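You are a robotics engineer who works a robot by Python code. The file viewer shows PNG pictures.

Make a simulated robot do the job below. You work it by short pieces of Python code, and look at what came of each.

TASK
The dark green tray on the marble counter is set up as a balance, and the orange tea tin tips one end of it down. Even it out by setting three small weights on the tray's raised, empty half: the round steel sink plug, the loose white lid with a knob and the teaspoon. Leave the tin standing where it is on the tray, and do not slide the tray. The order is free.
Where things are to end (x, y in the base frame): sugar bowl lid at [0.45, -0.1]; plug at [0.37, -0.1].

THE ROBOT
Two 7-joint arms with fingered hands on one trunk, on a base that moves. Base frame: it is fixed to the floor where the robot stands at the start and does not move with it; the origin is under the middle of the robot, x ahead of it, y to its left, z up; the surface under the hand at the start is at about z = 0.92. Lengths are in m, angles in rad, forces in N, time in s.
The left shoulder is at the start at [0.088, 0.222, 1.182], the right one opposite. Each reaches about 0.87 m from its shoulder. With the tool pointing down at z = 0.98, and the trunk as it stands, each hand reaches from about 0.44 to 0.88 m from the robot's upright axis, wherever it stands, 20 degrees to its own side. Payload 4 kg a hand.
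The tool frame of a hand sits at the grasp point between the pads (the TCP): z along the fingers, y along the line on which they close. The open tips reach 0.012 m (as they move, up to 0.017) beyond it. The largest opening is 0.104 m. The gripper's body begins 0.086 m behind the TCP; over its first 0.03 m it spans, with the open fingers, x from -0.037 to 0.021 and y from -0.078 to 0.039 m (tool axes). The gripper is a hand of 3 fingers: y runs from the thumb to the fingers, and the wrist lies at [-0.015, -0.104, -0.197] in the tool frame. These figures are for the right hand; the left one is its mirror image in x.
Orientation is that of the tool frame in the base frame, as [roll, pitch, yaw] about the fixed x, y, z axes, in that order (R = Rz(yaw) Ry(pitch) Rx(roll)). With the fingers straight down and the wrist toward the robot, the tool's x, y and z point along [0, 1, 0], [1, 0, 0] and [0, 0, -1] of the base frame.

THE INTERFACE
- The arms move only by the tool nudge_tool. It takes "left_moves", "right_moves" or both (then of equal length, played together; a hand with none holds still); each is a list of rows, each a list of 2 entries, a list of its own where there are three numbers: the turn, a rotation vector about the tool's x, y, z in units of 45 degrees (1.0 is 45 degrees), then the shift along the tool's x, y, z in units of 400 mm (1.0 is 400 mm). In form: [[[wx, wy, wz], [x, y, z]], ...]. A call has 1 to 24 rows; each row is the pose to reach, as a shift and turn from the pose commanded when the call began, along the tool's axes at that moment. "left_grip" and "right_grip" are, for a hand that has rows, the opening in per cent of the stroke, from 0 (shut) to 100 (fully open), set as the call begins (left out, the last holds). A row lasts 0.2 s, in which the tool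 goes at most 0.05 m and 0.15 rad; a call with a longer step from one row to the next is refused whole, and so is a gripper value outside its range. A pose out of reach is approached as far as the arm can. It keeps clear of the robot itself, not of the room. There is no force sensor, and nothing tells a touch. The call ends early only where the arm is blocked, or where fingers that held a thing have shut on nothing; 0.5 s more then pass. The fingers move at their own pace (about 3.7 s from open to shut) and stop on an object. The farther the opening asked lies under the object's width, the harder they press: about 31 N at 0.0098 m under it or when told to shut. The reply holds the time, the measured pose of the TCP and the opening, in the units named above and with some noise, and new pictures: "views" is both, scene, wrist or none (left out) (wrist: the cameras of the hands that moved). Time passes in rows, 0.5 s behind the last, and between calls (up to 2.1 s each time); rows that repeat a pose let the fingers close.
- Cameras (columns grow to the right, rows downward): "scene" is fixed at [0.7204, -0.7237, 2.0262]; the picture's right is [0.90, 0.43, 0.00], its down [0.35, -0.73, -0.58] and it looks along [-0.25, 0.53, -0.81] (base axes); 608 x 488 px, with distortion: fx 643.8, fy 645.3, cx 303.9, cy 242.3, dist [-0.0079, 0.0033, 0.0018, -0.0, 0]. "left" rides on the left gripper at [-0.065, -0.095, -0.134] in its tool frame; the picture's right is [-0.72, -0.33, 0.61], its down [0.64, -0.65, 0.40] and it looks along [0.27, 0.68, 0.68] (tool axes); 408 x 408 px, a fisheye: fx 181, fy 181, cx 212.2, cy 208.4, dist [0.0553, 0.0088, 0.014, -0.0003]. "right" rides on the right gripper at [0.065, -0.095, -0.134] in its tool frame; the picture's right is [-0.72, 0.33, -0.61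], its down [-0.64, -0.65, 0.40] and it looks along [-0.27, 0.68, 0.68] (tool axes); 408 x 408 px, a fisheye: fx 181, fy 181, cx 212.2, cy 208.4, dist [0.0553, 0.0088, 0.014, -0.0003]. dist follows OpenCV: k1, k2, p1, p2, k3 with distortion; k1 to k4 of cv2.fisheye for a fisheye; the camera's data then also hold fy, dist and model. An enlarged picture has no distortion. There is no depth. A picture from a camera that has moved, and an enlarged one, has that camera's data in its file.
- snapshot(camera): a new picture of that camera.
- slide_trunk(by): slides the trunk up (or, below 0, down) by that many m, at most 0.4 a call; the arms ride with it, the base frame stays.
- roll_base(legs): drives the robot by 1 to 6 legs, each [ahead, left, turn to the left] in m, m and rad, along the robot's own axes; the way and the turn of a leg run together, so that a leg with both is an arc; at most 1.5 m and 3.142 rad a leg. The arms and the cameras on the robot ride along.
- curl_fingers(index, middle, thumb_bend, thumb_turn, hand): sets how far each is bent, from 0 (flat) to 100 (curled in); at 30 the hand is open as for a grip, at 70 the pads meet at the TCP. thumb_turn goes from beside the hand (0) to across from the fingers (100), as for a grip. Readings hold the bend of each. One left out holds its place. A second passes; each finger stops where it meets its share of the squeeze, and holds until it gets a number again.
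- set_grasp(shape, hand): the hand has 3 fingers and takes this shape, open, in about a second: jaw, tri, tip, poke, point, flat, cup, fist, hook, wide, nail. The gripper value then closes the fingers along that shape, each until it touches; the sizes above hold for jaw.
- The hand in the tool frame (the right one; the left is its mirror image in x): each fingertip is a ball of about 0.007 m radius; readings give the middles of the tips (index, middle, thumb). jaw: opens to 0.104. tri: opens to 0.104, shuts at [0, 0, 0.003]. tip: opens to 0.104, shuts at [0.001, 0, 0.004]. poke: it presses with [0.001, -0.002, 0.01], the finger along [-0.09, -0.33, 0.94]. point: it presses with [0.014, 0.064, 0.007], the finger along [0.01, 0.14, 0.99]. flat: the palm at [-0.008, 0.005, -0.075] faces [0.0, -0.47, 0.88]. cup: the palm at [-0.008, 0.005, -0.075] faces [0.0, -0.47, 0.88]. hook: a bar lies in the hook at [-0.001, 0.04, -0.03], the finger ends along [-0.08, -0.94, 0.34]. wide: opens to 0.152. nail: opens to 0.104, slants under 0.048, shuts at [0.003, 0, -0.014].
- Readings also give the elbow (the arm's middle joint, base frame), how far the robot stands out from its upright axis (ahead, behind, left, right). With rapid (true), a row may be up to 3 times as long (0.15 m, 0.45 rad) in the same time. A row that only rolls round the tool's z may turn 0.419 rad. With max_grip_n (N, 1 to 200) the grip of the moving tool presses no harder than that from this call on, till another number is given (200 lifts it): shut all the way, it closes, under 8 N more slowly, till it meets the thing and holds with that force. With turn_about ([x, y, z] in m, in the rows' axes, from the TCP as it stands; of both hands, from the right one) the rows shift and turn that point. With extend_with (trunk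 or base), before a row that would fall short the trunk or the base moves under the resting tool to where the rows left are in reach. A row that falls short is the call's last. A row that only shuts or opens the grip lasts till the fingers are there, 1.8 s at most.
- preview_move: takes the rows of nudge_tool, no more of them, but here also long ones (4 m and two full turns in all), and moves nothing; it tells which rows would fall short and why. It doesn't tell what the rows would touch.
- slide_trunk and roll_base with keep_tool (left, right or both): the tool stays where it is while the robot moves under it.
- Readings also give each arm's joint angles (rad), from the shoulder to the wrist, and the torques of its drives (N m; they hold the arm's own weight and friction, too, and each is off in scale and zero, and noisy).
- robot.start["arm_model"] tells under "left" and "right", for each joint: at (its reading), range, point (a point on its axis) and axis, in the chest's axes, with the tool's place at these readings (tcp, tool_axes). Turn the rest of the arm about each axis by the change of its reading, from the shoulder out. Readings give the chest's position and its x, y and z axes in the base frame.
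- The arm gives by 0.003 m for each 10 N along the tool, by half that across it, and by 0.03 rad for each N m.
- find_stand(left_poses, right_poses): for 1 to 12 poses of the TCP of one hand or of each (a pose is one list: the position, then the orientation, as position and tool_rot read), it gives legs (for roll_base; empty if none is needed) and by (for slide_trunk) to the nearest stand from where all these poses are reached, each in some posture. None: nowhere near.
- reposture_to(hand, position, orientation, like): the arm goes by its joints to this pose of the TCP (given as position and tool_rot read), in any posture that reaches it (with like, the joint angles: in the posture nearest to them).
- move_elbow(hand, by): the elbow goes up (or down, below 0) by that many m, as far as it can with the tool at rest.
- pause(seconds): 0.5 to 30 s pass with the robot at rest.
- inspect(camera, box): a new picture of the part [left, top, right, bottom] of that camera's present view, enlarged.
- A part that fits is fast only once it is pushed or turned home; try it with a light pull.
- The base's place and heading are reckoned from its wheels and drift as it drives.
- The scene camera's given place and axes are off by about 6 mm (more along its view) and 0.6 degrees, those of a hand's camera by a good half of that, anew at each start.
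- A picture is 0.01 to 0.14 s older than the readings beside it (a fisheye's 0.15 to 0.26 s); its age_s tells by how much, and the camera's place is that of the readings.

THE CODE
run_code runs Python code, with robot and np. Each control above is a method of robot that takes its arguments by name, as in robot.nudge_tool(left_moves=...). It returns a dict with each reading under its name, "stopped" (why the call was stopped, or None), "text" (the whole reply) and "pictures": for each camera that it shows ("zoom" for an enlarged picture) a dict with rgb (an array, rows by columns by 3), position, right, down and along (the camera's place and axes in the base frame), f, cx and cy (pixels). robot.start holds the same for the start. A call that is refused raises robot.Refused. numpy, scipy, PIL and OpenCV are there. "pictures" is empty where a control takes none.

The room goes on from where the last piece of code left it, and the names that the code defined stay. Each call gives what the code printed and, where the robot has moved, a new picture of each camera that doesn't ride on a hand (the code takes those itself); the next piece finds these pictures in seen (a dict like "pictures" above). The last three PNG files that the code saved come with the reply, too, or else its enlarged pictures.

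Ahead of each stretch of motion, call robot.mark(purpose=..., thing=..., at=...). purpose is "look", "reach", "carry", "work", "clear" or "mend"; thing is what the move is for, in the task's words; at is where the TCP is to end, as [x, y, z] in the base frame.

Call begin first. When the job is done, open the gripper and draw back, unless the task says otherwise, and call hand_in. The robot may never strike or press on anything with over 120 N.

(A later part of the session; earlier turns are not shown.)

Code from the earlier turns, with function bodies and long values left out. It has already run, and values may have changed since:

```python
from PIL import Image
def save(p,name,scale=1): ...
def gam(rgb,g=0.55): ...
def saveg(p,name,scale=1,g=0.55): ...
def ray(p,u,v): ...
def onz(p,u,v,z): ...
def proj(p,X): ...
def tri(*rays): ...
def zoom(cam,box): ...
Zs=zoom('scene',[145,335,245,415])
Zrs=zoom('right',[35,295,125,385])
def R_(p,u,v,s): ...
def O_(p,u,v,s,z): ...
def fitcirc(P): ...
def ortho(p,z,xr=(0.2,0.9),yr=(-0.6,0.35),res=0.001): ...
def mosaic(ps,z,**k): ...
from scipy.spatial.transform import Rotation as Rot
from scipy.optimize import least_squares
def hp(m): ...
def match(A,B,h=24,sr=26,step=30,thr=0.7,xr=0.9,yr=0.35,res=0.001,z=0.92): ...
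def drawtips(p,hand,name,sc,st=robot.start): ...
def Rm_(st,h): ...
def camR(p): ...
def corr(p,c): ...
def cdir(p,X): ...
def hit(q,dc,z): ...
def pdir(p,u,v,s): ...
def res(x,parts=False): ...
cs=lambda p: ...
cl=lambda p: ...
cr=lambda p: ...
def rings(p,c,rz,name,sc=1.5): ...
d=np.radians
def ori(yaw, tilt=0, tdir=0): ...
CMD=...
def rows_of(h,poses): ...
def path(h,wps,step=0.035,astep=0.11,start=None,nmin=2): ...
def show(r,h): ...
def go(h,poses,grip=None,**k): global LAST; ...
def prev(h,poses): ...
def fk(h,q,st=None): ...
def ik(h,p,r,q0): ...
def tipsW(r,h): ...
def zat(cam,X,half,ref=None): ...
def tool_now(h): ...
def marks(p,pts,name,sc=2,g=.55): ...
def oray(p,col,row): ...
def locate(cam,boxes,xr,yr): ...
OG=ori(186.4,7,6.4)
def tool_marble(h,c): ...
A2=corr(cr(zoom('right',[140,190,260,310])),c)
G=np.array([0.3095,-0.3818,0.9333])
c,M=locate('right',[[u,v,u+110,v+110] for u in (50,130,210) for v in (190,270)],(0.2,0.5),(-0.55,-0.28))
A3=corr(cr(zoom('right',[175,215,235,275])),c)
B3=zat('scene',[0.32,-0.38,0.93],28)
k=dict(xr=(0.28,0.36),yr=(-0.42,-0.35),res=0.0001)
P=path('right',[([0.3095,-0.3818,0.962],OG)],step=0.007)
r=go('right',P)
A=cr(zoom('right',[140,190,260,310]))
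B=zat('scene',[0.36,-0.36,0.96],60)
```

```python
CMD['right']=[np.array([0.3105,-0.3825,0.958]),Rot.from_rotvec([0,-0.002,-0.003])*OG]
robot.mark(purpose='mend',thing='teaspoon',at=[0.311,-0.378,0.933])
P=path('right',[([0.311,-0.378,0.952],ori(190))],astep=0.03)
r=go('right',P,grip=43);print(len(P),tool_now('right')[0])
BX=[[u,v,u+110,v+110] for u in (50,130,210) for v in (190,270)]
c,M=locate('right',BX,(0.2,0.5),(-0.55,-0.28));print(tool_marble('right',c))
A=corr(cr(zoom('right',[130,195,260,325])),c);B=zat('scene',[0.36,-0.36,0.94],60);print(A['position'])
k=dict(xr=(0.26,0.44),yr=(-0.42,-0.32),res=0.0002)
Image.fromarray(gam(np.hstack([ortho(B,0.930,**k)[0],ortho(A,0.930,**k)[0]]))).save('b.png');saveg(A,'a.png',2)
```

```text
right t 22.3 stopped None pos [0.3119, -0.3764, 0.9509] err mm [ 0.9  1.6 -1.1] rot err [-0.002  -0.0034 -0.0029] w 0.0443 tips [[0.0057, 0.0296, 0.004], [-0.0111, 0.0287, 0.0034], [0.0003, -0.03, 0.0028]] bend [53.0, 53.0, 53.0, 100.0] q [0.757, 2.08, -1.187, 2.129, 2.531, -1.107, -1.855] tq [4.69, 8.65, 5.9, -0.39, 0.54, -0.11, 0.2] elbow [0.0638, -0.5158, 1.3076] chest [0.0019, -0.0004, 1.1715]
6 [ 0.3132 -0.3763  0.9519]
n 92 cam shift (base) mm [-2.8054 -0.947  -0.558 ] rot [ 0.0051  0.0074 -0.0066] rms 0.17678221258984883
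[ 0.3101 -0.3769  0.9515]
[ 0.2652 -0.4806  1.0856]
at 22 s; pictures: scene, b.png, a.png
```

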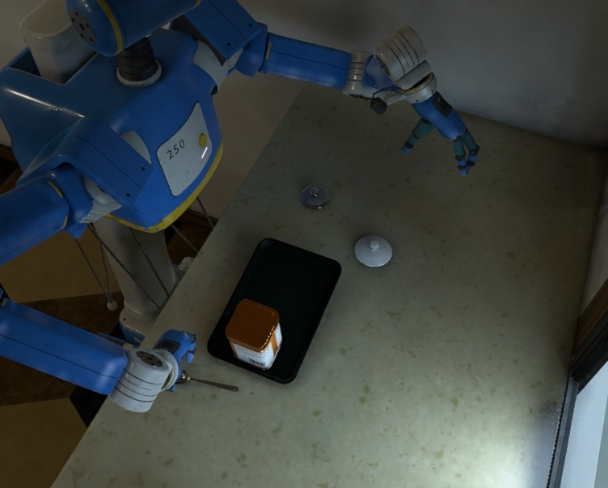

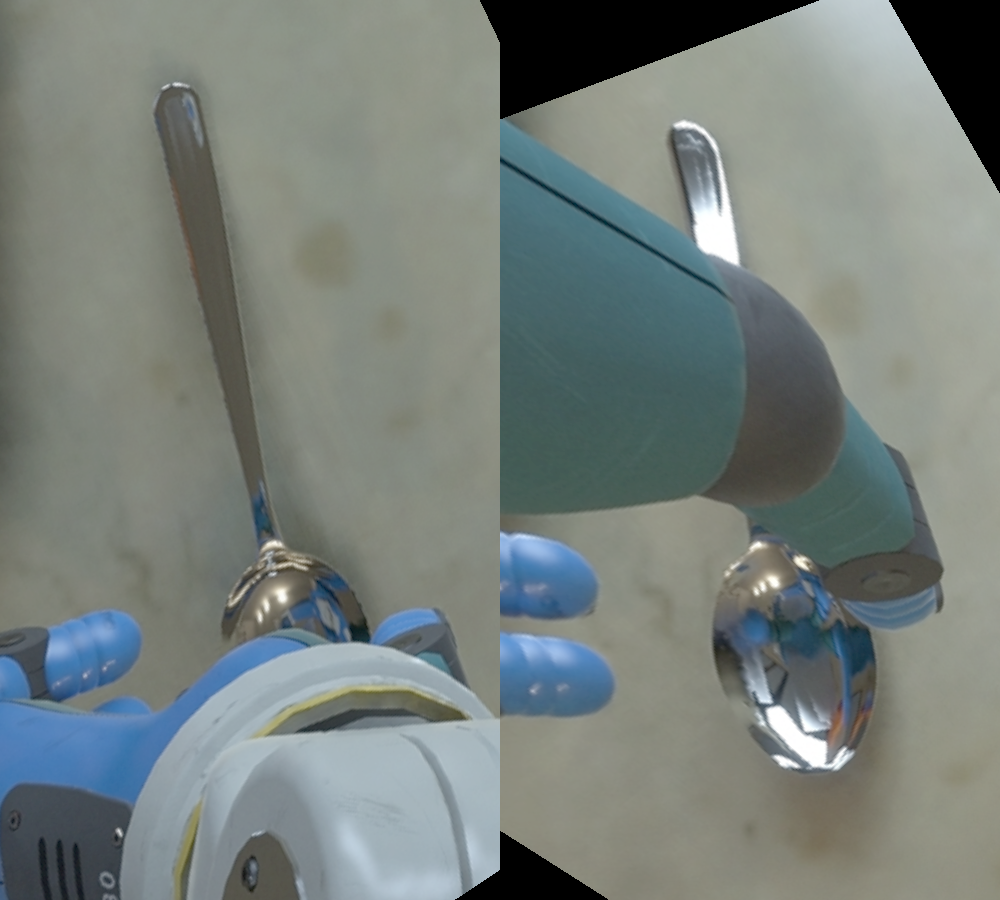

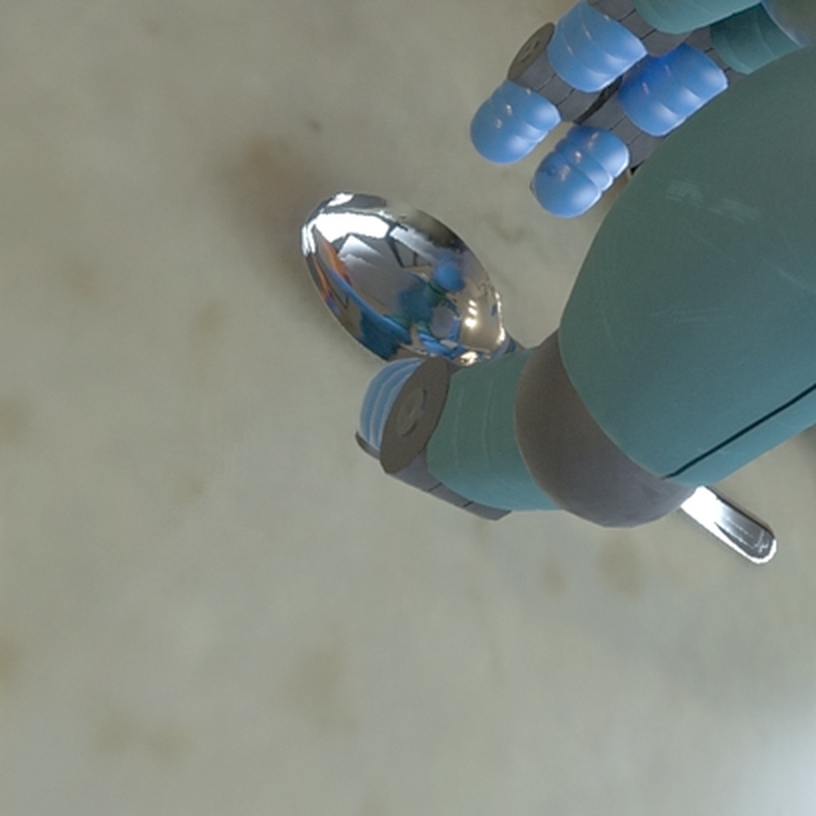

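```python
CMD['right'][0]=np.array([0.3105,-0.3768,0.9515])
robot.mark(purpose='mend',thing='teaspoon',at=[0.347,-0.370,0.921])
r=robot.set_grasp(shape='nail',hand='right');show(r,'right')
P=path('right',[([0.346,-0.3735,0.9505],ori(192))],nmin=12)
r=go('right',P,grip=16,max_grip_n=10);print(len(P),tool_now('right')[0],tipsW(r,'right'))
c,M=locate('right',BX,(0.2,0.5),(-0.55,-0.28));print(tool_marble('right',c))
A=corr(cr(zoom('right',[165,185,265,285])),c);B=zat('scene',[0.35,-0.37,0.96],35)
drawtips(A,'right','a.png',2,r);drawtips(B,'right','b.png',1.5,r)
```

```text
right t 23.2 stopped None pos [0.3116, -0.3769, 0.9514] err mm [ 1.1 -0.1 -0.1] rot err [-0.002  -0.0034 -0.0029] w 0.0909 tips [[0.0, 0.0581, 0.0016], [-0.0096, -0.0029, -0.0448], [0.0003, -0.0598, 0.0017]] bend [31.0, 92.0, 34.0, 97.0] q [0.757, 2.084, -1.187, 2.129, 2.532, -1.107, -1.859] tq [5.15, 9.23, 5.35, -0.45, 0.55, -0.21, 0.17] elbow [0.0662, -0.5189, 1.3084] chest [0.0019, -0.0004, 1.1715]
right t 26.0 stopped None pos [0.3482, -0.3759, 0.9503] err mm [ 2.2 -2.4 -0.2] rot err [ 0.0033  0.0017 -0.0008] w 0.0178 tips [[0.0031, 0.0161, -0.0139], [-0.0095, -0.0038, -0.0473], [0.0021, -0.0169, -0.0144]] bend [73.0, 93.0, 50.0, 100.0] q [0.782, 1.953, -1.133, 2.025, 2.482, -1.178, -1.789] tq [7.1, 9.42, 6.21, -0.17, 0.57, -0.1, 0.21] elbow [0.0925, -0.5305, 1.2805] chest [0.0028, -0.0015, 1.171]
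12 [ 0.3481 -0.3749  0.9507] [[ 0.3419 -0.3608  0.9643]
 [ 0.3584 -0.3778  0.9976]
 [ 0.3497 -0.3929  0.9646]]
n 85 cam shift (base) mm [-3.0802 -0.733  -0.0482] rot [ 0.001   0.0038 -0.0016] rms 0.16952202271161565
[ 0.3447 -0.3756  0.9506]
right 433.14635505235896 317.7338310131147 55.35488385401241
right 668.7608905531868 423.4592702108544 68.32109902672886
right 350.94856344329145 537.2972350313244 63.638865937664534
right 446.4120460760268 281.01955563542333 50.936845245955524
right 455.2224698696766 329.0353706256243 52.77370878044556
right 373.7205928025582 500.768301993288 51.80475003738145
at 26 s; pictures: scene, a.png, b.png
```

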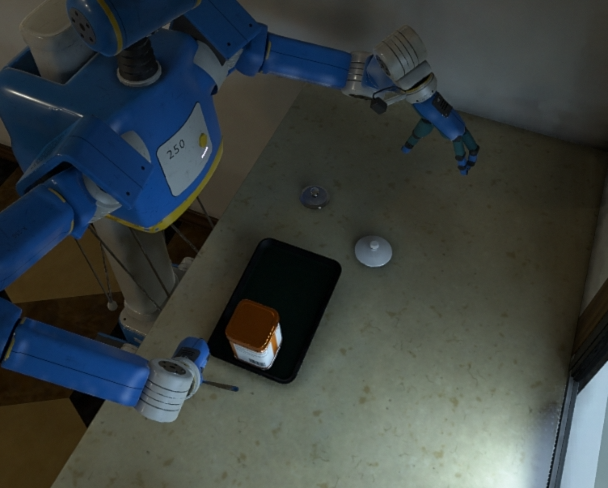

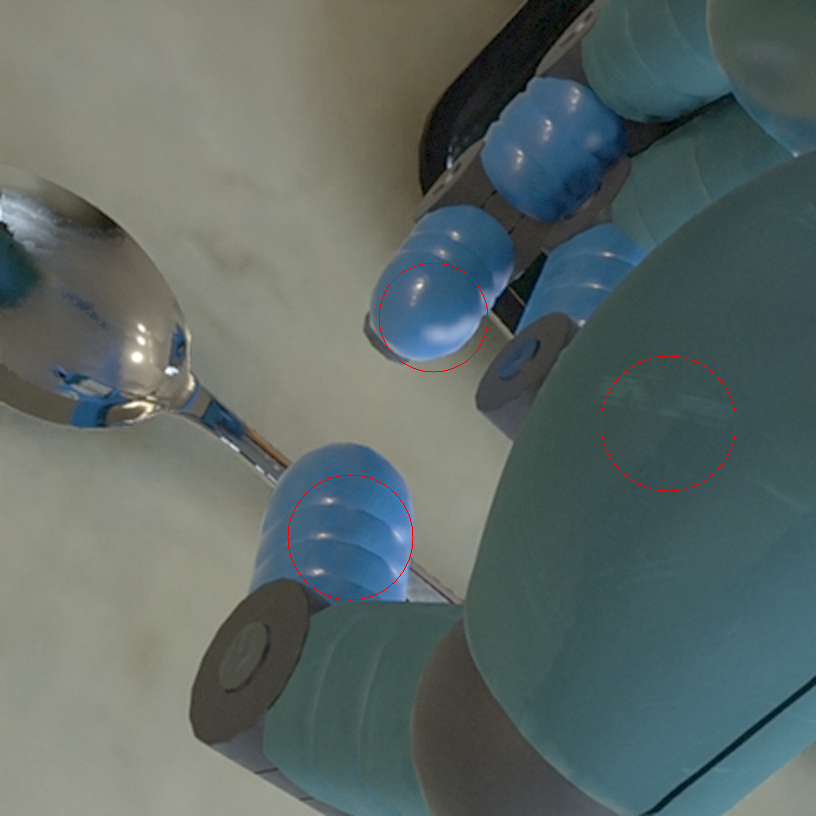

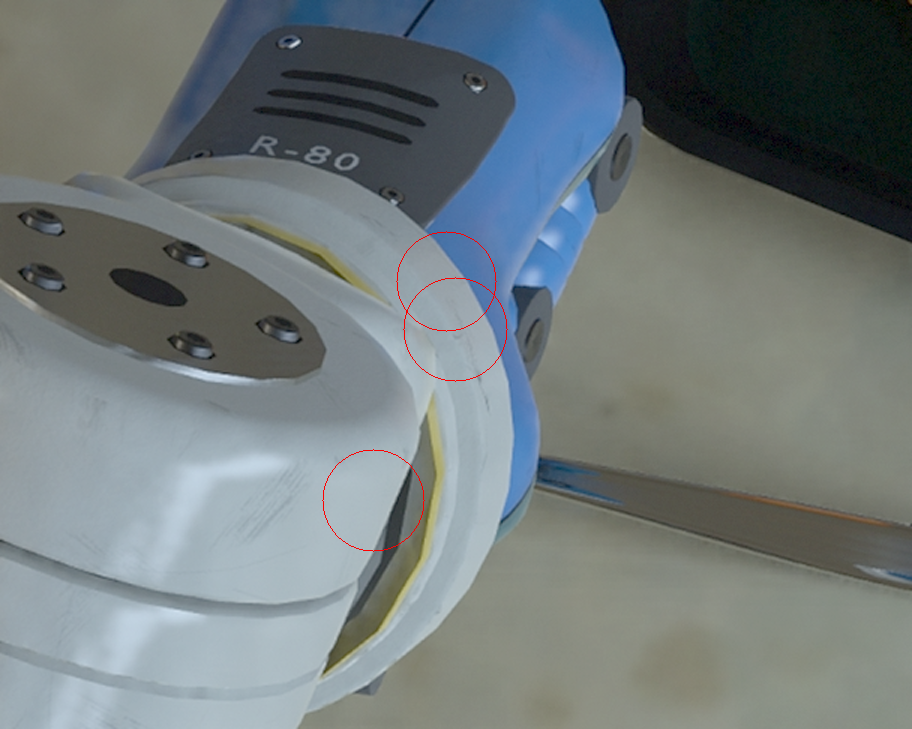

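```python
for uv,z in (((623,75),1.035),((560,0),1.04),((640,130),1.0),((600,230),0.985)):
    X=O_(B,*uv,1.5,z);print(uv,X,ori(192).inv().apply(X-[0.3447,-0.3756,0.9506]))
Af=corr(cr(zoom('right',[150,205,250,305])),c);Bf=zat('scene',[0.37,-0.365,0.93],35)
k=dict(xr=(0.32,0.43),yr=(-0.39,-0.345),res=0.000125)
Image.fromarray(gam(np.hstack([ortho(Bf,0.931,**k)[0],ortho(Af,0.931,**k)[0]]))).save('a.png');print(Af['position'])
k=dict(xr=(0.30,0.41),yr=(-0.38,-0.335),res=0.000125)
Image.fromarray(gam(np.hstack([ortho(cs(Zs),0.931,**k)[0],ortho(cr(Zrs),0.931,**k)[0]]))).save('b.png')
saveg(zat('scene',[0.36,-0.34,0.98],60),'c.png',1.5)
```

```text
(623, 75) [ 0.373  -0.3504  1.035 ] [-0.0329  0.0188 -0.0844]
(560, 0) [ 0.3619 -0.3465  1.04  ] [-0.0229  0.0249 -0.0894]
(640, 130) [ 0.3669 -0.3432  1.    ] [-0.0284  0.0271 -0.0494]
(600, 230) [ 0.3642 -0.3527  0.985 ] [-0.0239  0.0183 -0.0344]
[ 0.3045 -0.4811  1.0848]
at 26 s; pictures: a.png, b.png, c.png
```

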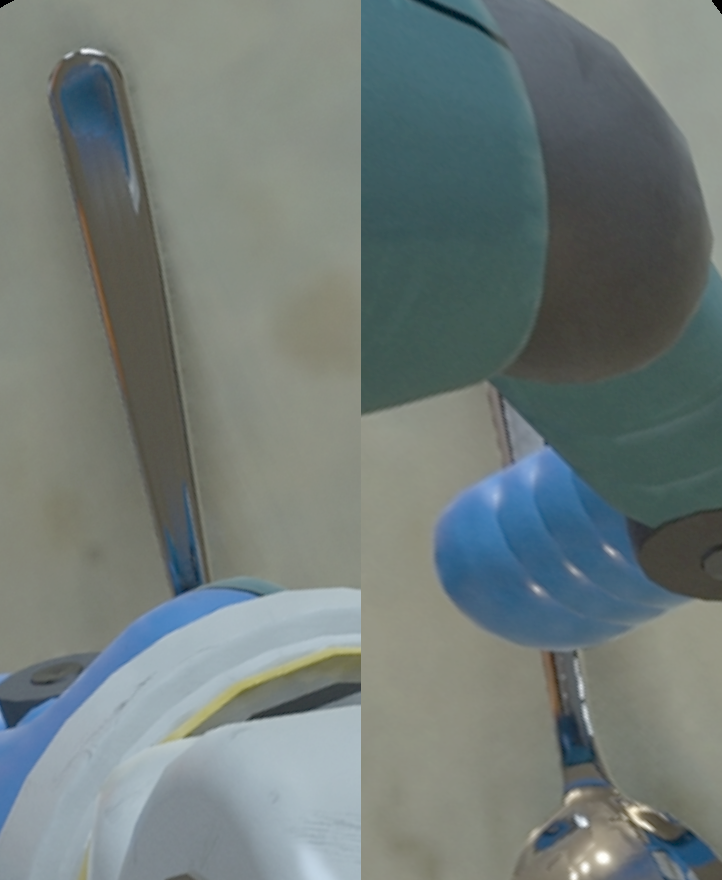

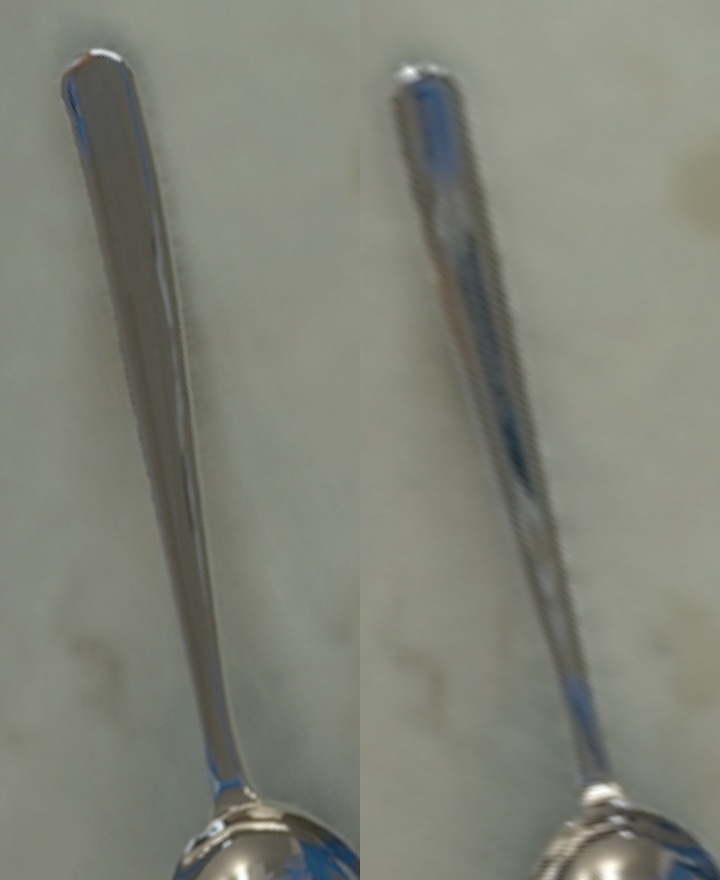

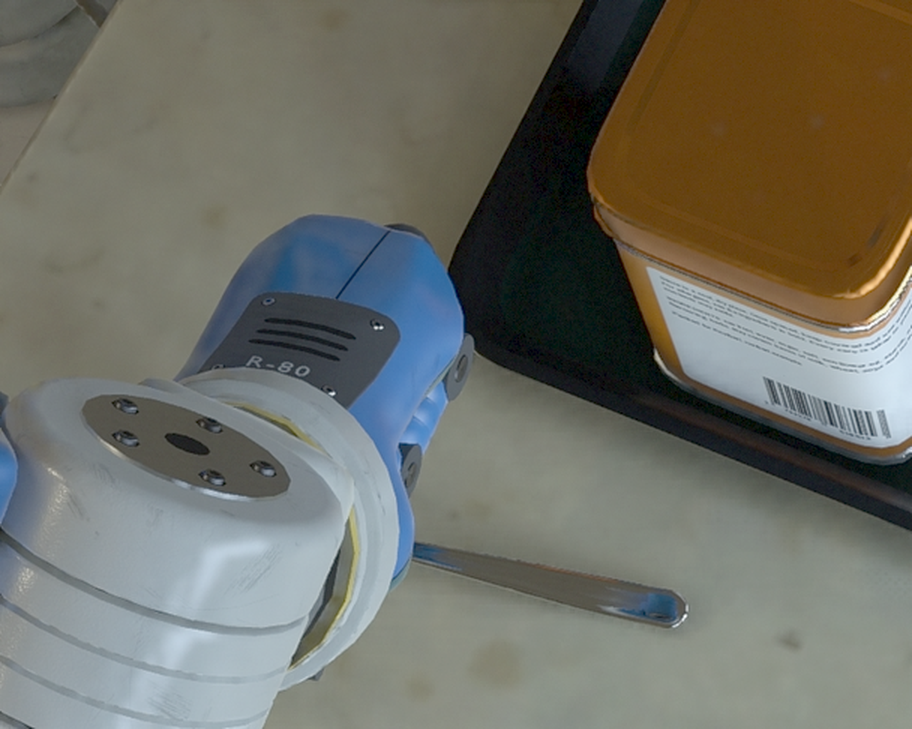

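```python
CMD['right'][0]=np.array([0.3450,-0.3752,0.9506])
PIN=np.array([0.0027,-0.0004,-0.0141])
OG=ori(193.5,2.5,13.5);G=np.array([0.359,-0.368,0.930])-OG.apply(PIN);print(G)
robot.mark(purpose='mend',thing='teaspoon',at=G.tolist())
P=path('right',[(G+[-0.002,-0.001,0.016],OG),(G,OG)],step=0.009)
r=go('right',P);print(len(P),tool_now('right')[0],tipsW(r,'right'))
c,M=locate('right',BX,(0.2,0.5),(-0.55,-0.28));print(tool_marble('right',c))
A=corr(cr(zoom('right',[165,185,265,285])),c);B=zat('scene',[0.37,-0.35,0.96],50)
drawtips(A,'right','a.png',2,r);saveg(B,'b.png',1.5)
```

```text
[ 0.3614 -0.3664  0.9159]
right t 27.7 stopped None pos [0.3656, -0.3659, 0.9156] err mm [ 4.2115  0.4831 -0.3309] rot err [ 0.0009 -0.0039 -0.005 ] w 0.0178 tips [[0.0031, 0.0161, -0.0139], [-0.0095, -0.0038, -0.0473], [0.0021, -0.0169, -0.0144]] bend [73.0, 93.0, 50.0, 100.0] q [0.752, 1.833, -1.147, 1.951, 2.456, -1.155, -1.82] tq [7.29, 10.19, 6.45, -0.11, 0.72, -0.27, 0.1] elbow [0.122, -0.5328, 1.2552] chest [0.0028, -0.0015, 1.171]
6 [ 0.3652 -0.3661  0.915 ] [[ 0.359  -0.3516  0.9302]
 [ 0.376  -0.3695  0.9627]
 [ 0.3675 -0.3834  0.9292]]
n 32 cam shift (base) mm [-2.916   1.1763  1.4347] rot [-0.0005  0.0018  0.0014] rms 0.16939241711119712
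[ 0.3619 -0.3649  0.9164]
right 430.0715051376909 323.91437000961434 55.458564564131535
right 664.0517364846105 432.8576072541166 68.51968363105833
right 345.3040282854166 544.2641366335988 63.75729508644676
at 28 s; pictures: scene, a.png, b.png
```

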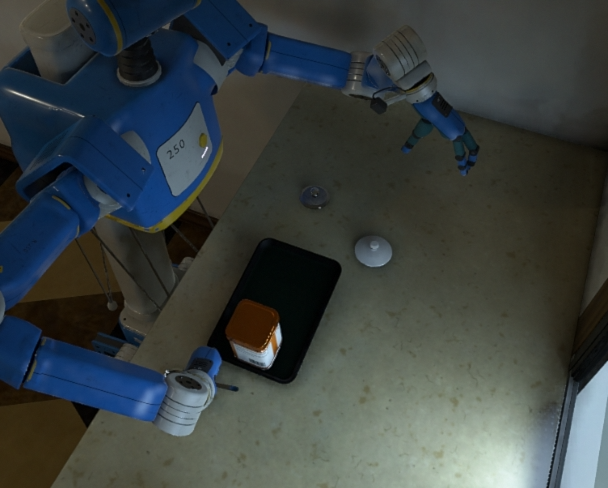

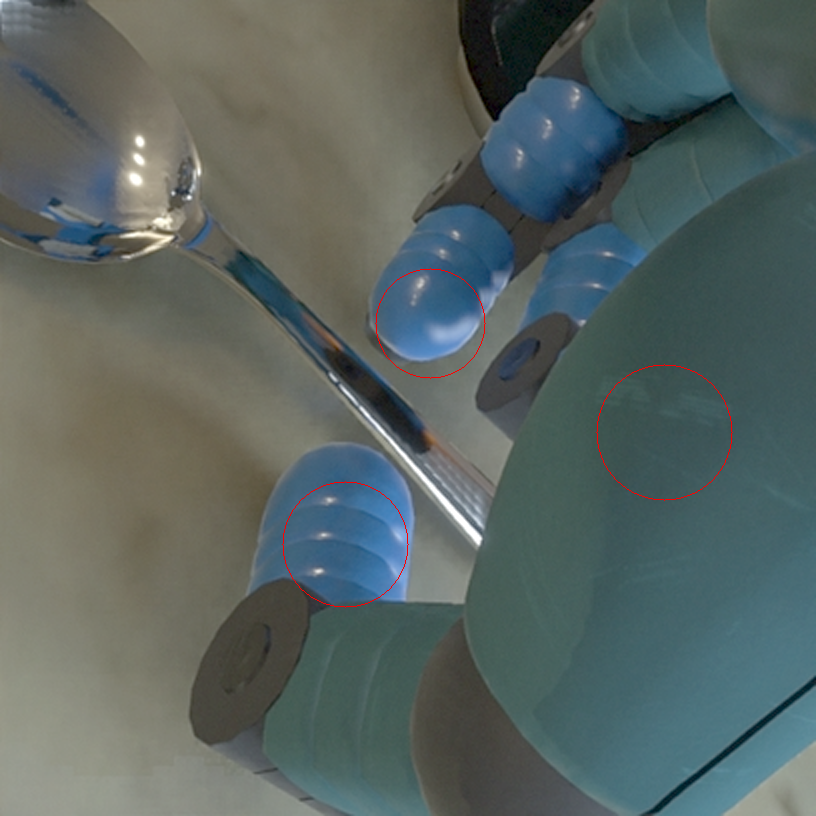

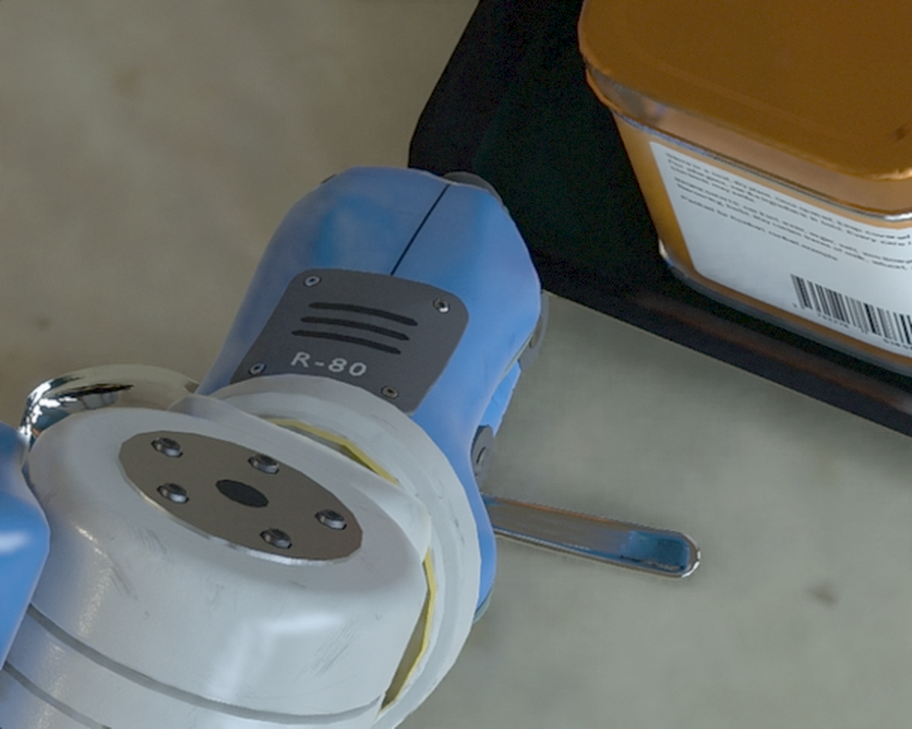

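```python
G=G+[0,-0.001,-0.0007]
r=go('right',[(G,OG)]*5,grip=0,max_grip_n=5);print(tipsW(r,'right'),tool_now('right')[0])
A=cr(zoom('right',[165,185,265,285]));saveg(A,'a.png',2)
B=zat('scene',[0.37,-0.35,0.96],50);saveg(B,'b.png',1.5)
A_grip=cr(zoom('right',[115,175,255,315]));saveg(A_grip,'c.png',2)
```

```text
right t 29.2 stopped None pos [0.3668, -0.3674, 0.916] err mm [ 5.4115 -0.0169  0.7691] rot err [ 0.0009 -0.0039 -0.005 ] w 0.0022 tips [[0.0038, 0.0066, -0.0138], [-0.0095, -0.0046, -0.0515], [0.0016, -0.0107, -0.016]] bend [76.0, 96.0, 50.0, 100.0] q [0.749, 1.831, -1.147, 1.946, 2.456, -1.157, -1.826] tq [8.24, 10.2, 6.3, 0.34, 0.64, -0.13, 0.2] elbow [0.1209, -0.5335, 1.2471] chest [0.0026, -0.0014, 1.171]
[[ 0.3617 -0.3624  0.9301]
 [ 0.3774 -0.3719  0.9673]
 [ 0.3678 -0.3789  0.9315]] [ 0.3664 -0.3667  0.9156]
at 29 s; pictures: scene, a.png, b.png, c.png
```

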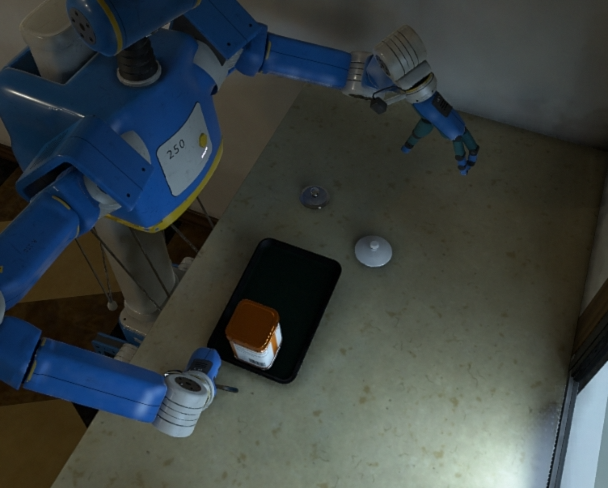

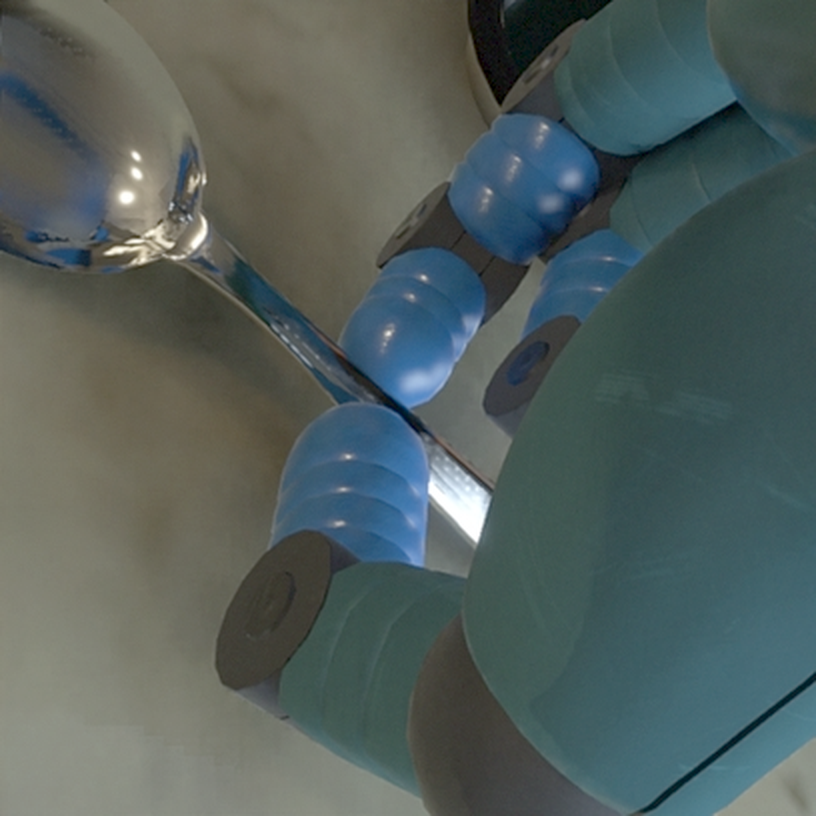

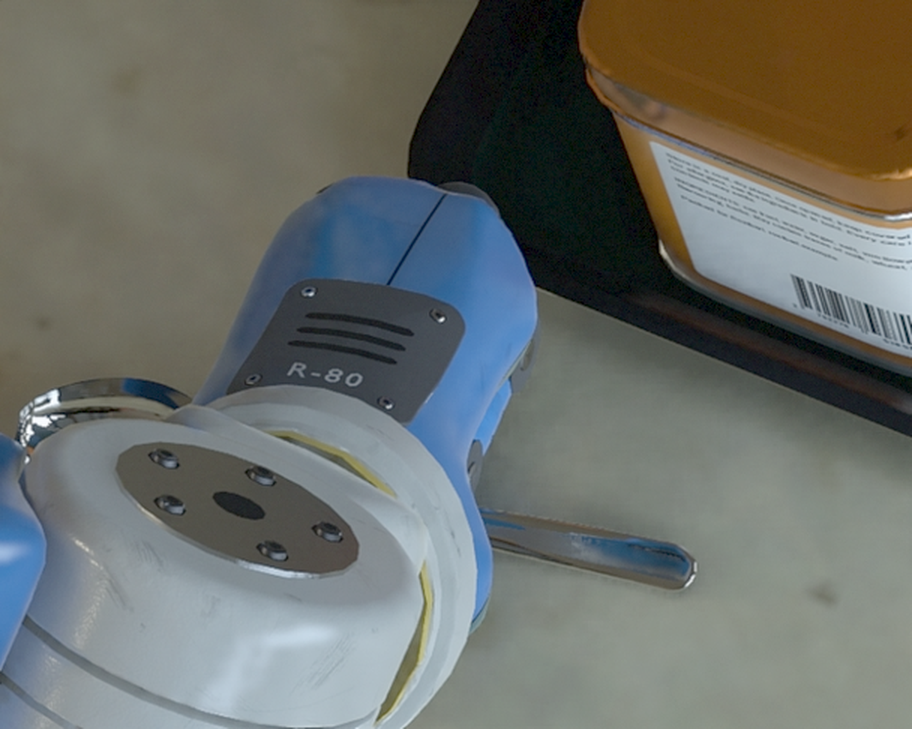

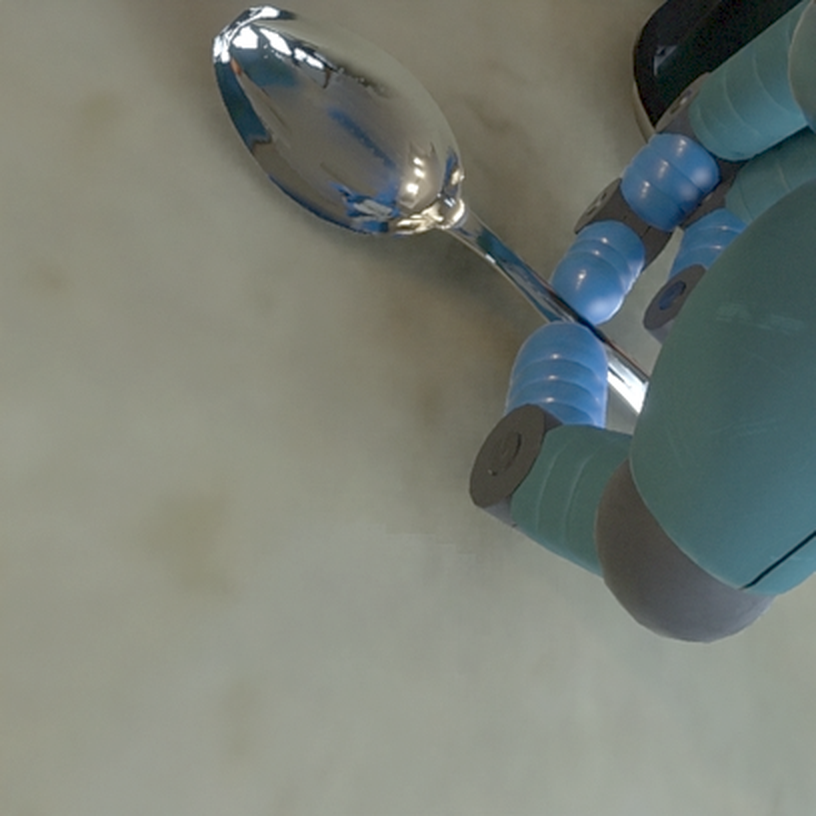

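```python
robot.mark(purpose='carry',thing='teaspoon',at=[0.415,-0.155,0.937])
P=[(G+[0,0,h],OG) for h in (0.005,0.013,0.021,0.028)]
r=go('right',P);print(tool_now('right')[0])
A=cr(zoom('right',[165,185,265,285]));saveg(A,'a.png',2)
B=zat('scene',[0.37,-0.35,0.97],50);saveg(B,'b.png',1.5)
A1=cr(zoom('right',[115,175,255,315]));saveg(A1,'c.png',2)
```

```text
right t 30.5 stopped None pos [0.3648, -0.3664, 0.9426] err mm [ 3.4115  0.9831 -0.6309] rot err [ 0.0011 -0.0049 -0.005 ] w 0.0001 tips [[0.0048, 0.0044, -0.0154], [-0.0094, -0.0028, -0.0564], [0.0033, -0.0102, -0.0157]] bend [76.0, 100.0, 50.0, 100.0] q [0.775, 1.873, -1.114, 1.965, 2.484, -1.201, -1.798] tq [7.99, 8.72, 6.71, -0.23, 0.69, -0.27, 0.21] elbow [0.109, -0.5315, 1.2613] chest [0.0026, -0.0013, 1.171]
[ 0.3657 -0.3667  0.9431]
at 30 s; pictures: scene, a.png, b.png, c.png
```

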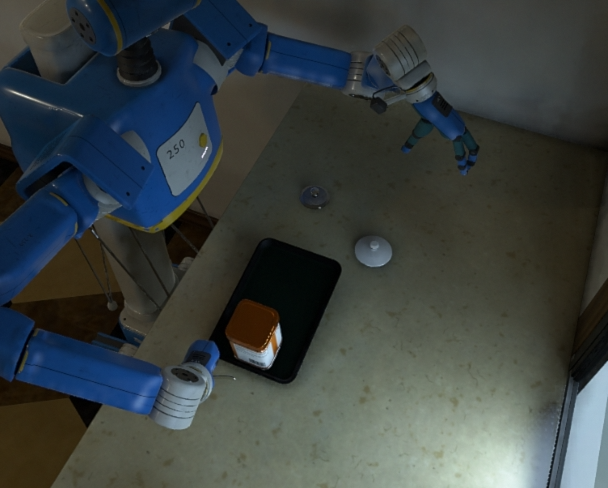

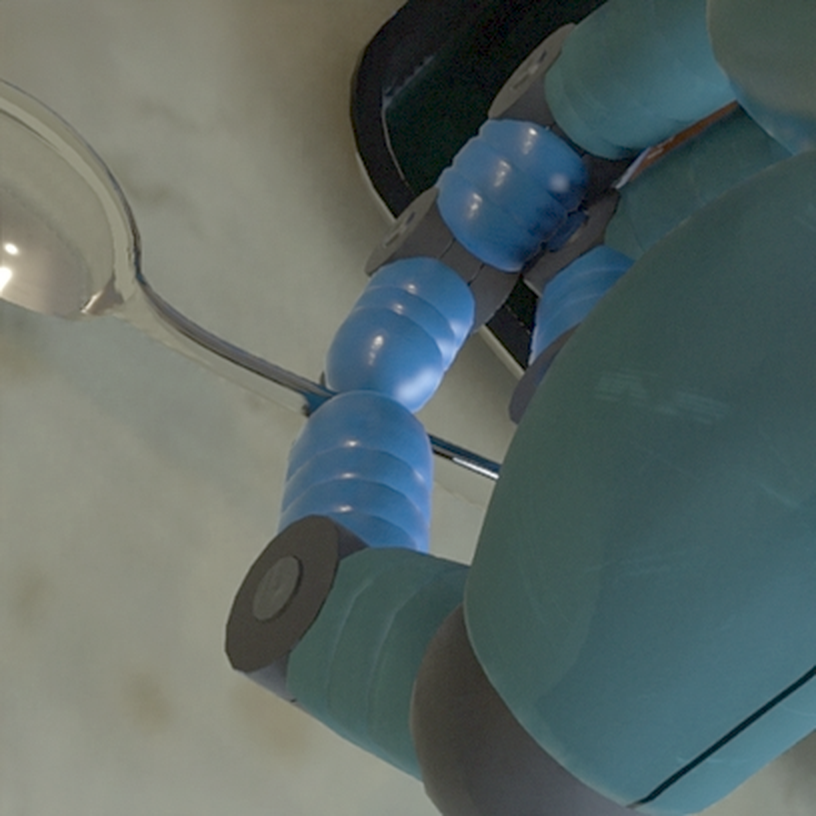

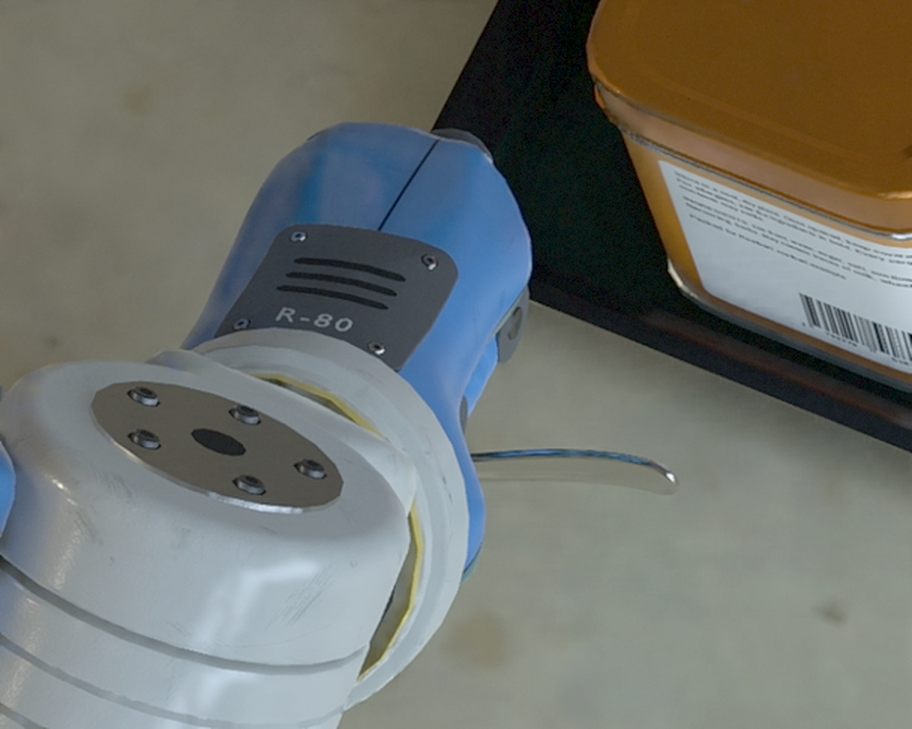

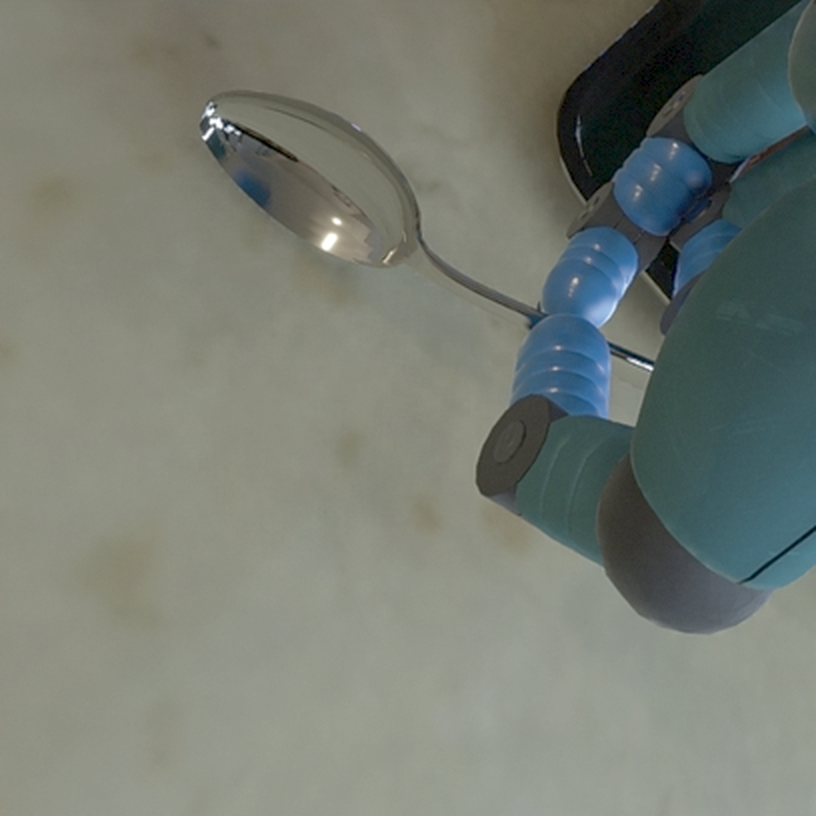

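```python
sh=np.array([0,0.004,0.014,0.029,0.049,0.07,0.088,0.093]);zh=np.array([0.012,0.013,0.012,0.0093,0.006,0.003,0.002,0.003]);wh=np.array([0.003,0.002,0.0022,0.003,0.0038,0.0046,0.0045,0.001])
ss=np.linspace(0,0.093,94);a_=np.linspace(0,2*np.pi,160)
HC=np.c_[ss,0*ss,np.interp(ss,sh,zh)];HE=np.c_[ss,np.interp(ss,sh,wh),np.interp(ss,sh,zh)];HE2=HE*[1,-1,1]
RIM=np.c_[-0.0235+0.0228*np.cos(a_),0.0145*np.sin(a_)*(1+0.08*np.cos(a_)),0.0100+0.0012*np.cos(a_)]
BOT=np.vstack([np.c_[-0.0235+(RIM[:,0]+0.0235)*f,RIM[:,1]*f,RIM[:,2]*f**2.3] for f in (0,.3,.5,.7,.85)])
ALLS=np.vstack([HE,HE2,RIM,BOT])
def sp_w(x,Pm): return Rot.from_euler('xyz',x[3:]).apply(Pm)+x[:3]
def fit_spoon(obs,x0,near=None):
    def f(x):
        o=[]
        for p,sc,Pm,uvs in obs:
            W=sp_w(x,Pm)
            for uv in uvs:
                c0,e=R_(p,*uv,sc);v=W-c0;v=v-np.outer(v@e,e);o+=list(v[np.argmin((v**2).sum(1))])
        if near is not None:
            v=sp_w(x,HC)-near;o+=list(0.3*v[np.argmin((v**2).sum(1))])
        return np.array(o)*1000
    s=least_squares(f,x0,x_scale=[.01]*3+[.2]*3,diff_step=None)
    from scipy.optimize import minimize
    sc_=np.array([.003]*3+[.08]*3);m=minimize(lambda u:(f(s.x+u*sc_)**2).sum(),np.zeros(6),method='Powell');x=s.x+m.x*sc_
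    W=sp_w(x,ALLS);print('neck',x[:3],'rpy',np.degrees(x[3:]),'cost',m.fun,'lowest',W[W[:,2].argmin()],'tip',sp_w(x,RIM[80]),'end',sp_w(x,HC[-1]));return x
xs=fit_spoon([(A1,2,RIM[80:81],[(206,112)]),(A1,2,RIM,[(250,90),(350,122),(410,185),(240,190),(310,248),(375,267)]),(A,2,HE,[(160,305),(230,355),(300,385),(480,465)]),(B,1.5,HC[-1:],[(675,483)]),(B,1.5,HE,[(480,457),(560,452),(630,458)])],np.r_[0.337,-0.379,0.947,d(75),d(-10),d(10)],near=np.array([0.362,-0.369,0.952]))
```

```text
neck [ 0.335  -0.3662  0.9439] rpy [ 79.3011 -18.7614   9.4982] cost 19.482059186823925 lowest [ 0.3084 -0.3824  0.9231] tip [ 0.2928 -0.3821  0.9303] end [ 0.4222 -0.3546  0.9743]
at 30 s; pictures: none, as the robot has not moved
```

```python
Az=cr(zoom('right',[192,218,228,254]));saveg(Az,'a.png',2,0.5)
marks(A1,sp_w(xs,ALLS[::6]),'b.png')
```

```text
at 30 s; pictures: a.png, b.png
```

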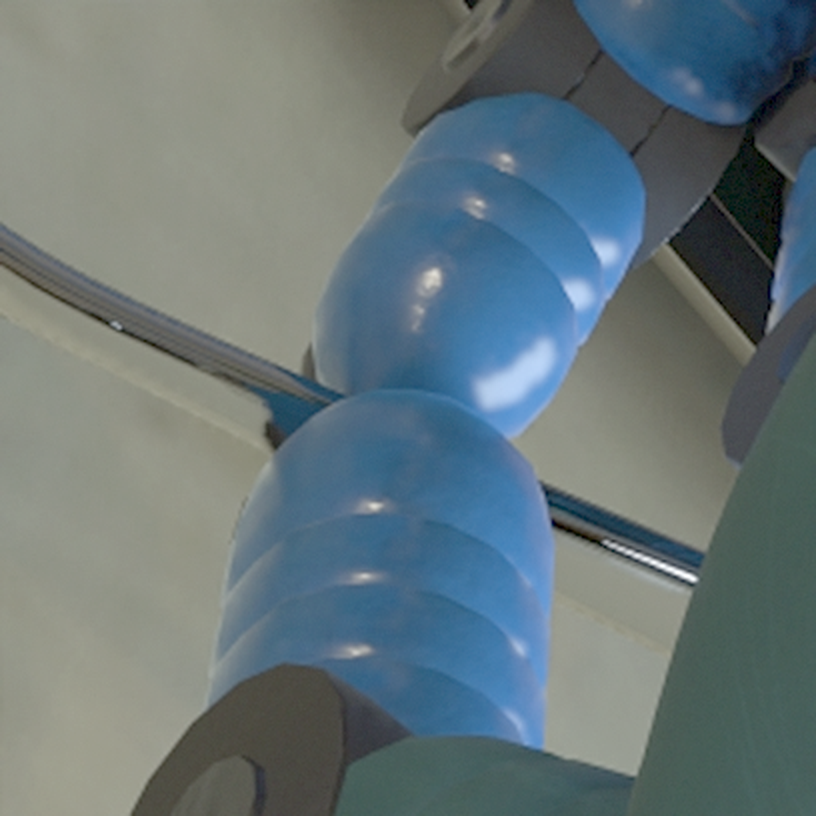

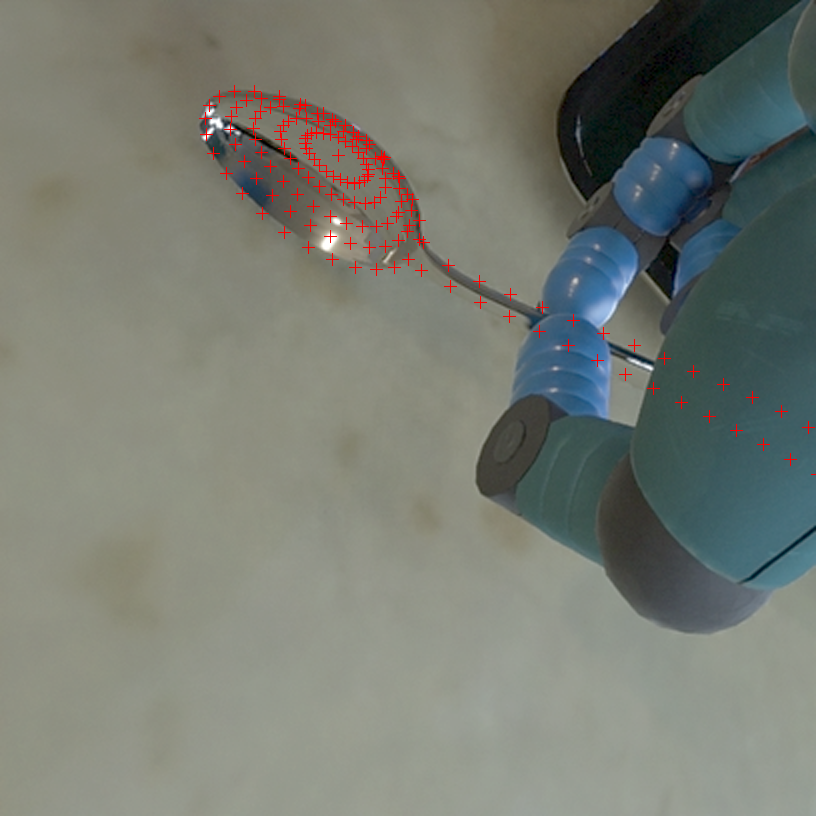

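```python
P=[(G+[0,0,h],OG) for h in (0.029,0.031,0.036,0.043,0.050)]
r=go('right',P,grip=0,max_grip_n=12);print(tool_now('right')[0])
A=cr(zoom('right',[165,185,265,285]));saveg(A,'a.png',2)
B=zat('scene',[0.37,-0.35,0.99],50);saveg(B,'b.png',1.5)
A1=cr(zoom('right',[115,175,255,315]));saveg(A1,'c.png',2)
```

```text
right t 32.0 stopped None pos [0.3656, -0.3675, 0.9644] err mm [ 4.2115 -0.1169 -0.8309] rot err [ 0.0011 -0.0049 -0.005 ] w 0.0001 tips [[0.0063, 0.0031, -0.0144], [-0.0083, -0.0034, -0.0587], [0.0021, -0.0083, -0.0151]] bend [77.0, 100.0, 50.0, 100.0] q [0.798, 1.901, -1.086, 1.967, 2.506, -1.243, -1.777] tq [7.23, 9.25, 6.26, -0.98, 0.77, -0.28, 0.11] elbow [0.1062, -0.5297, 1.2701] chest [0.0027, -0.0014, 1.171]
[ 0.3657 -0.3683  0.9647]
at 32 s; pictures: scene, a.png, b.png, c.png
```

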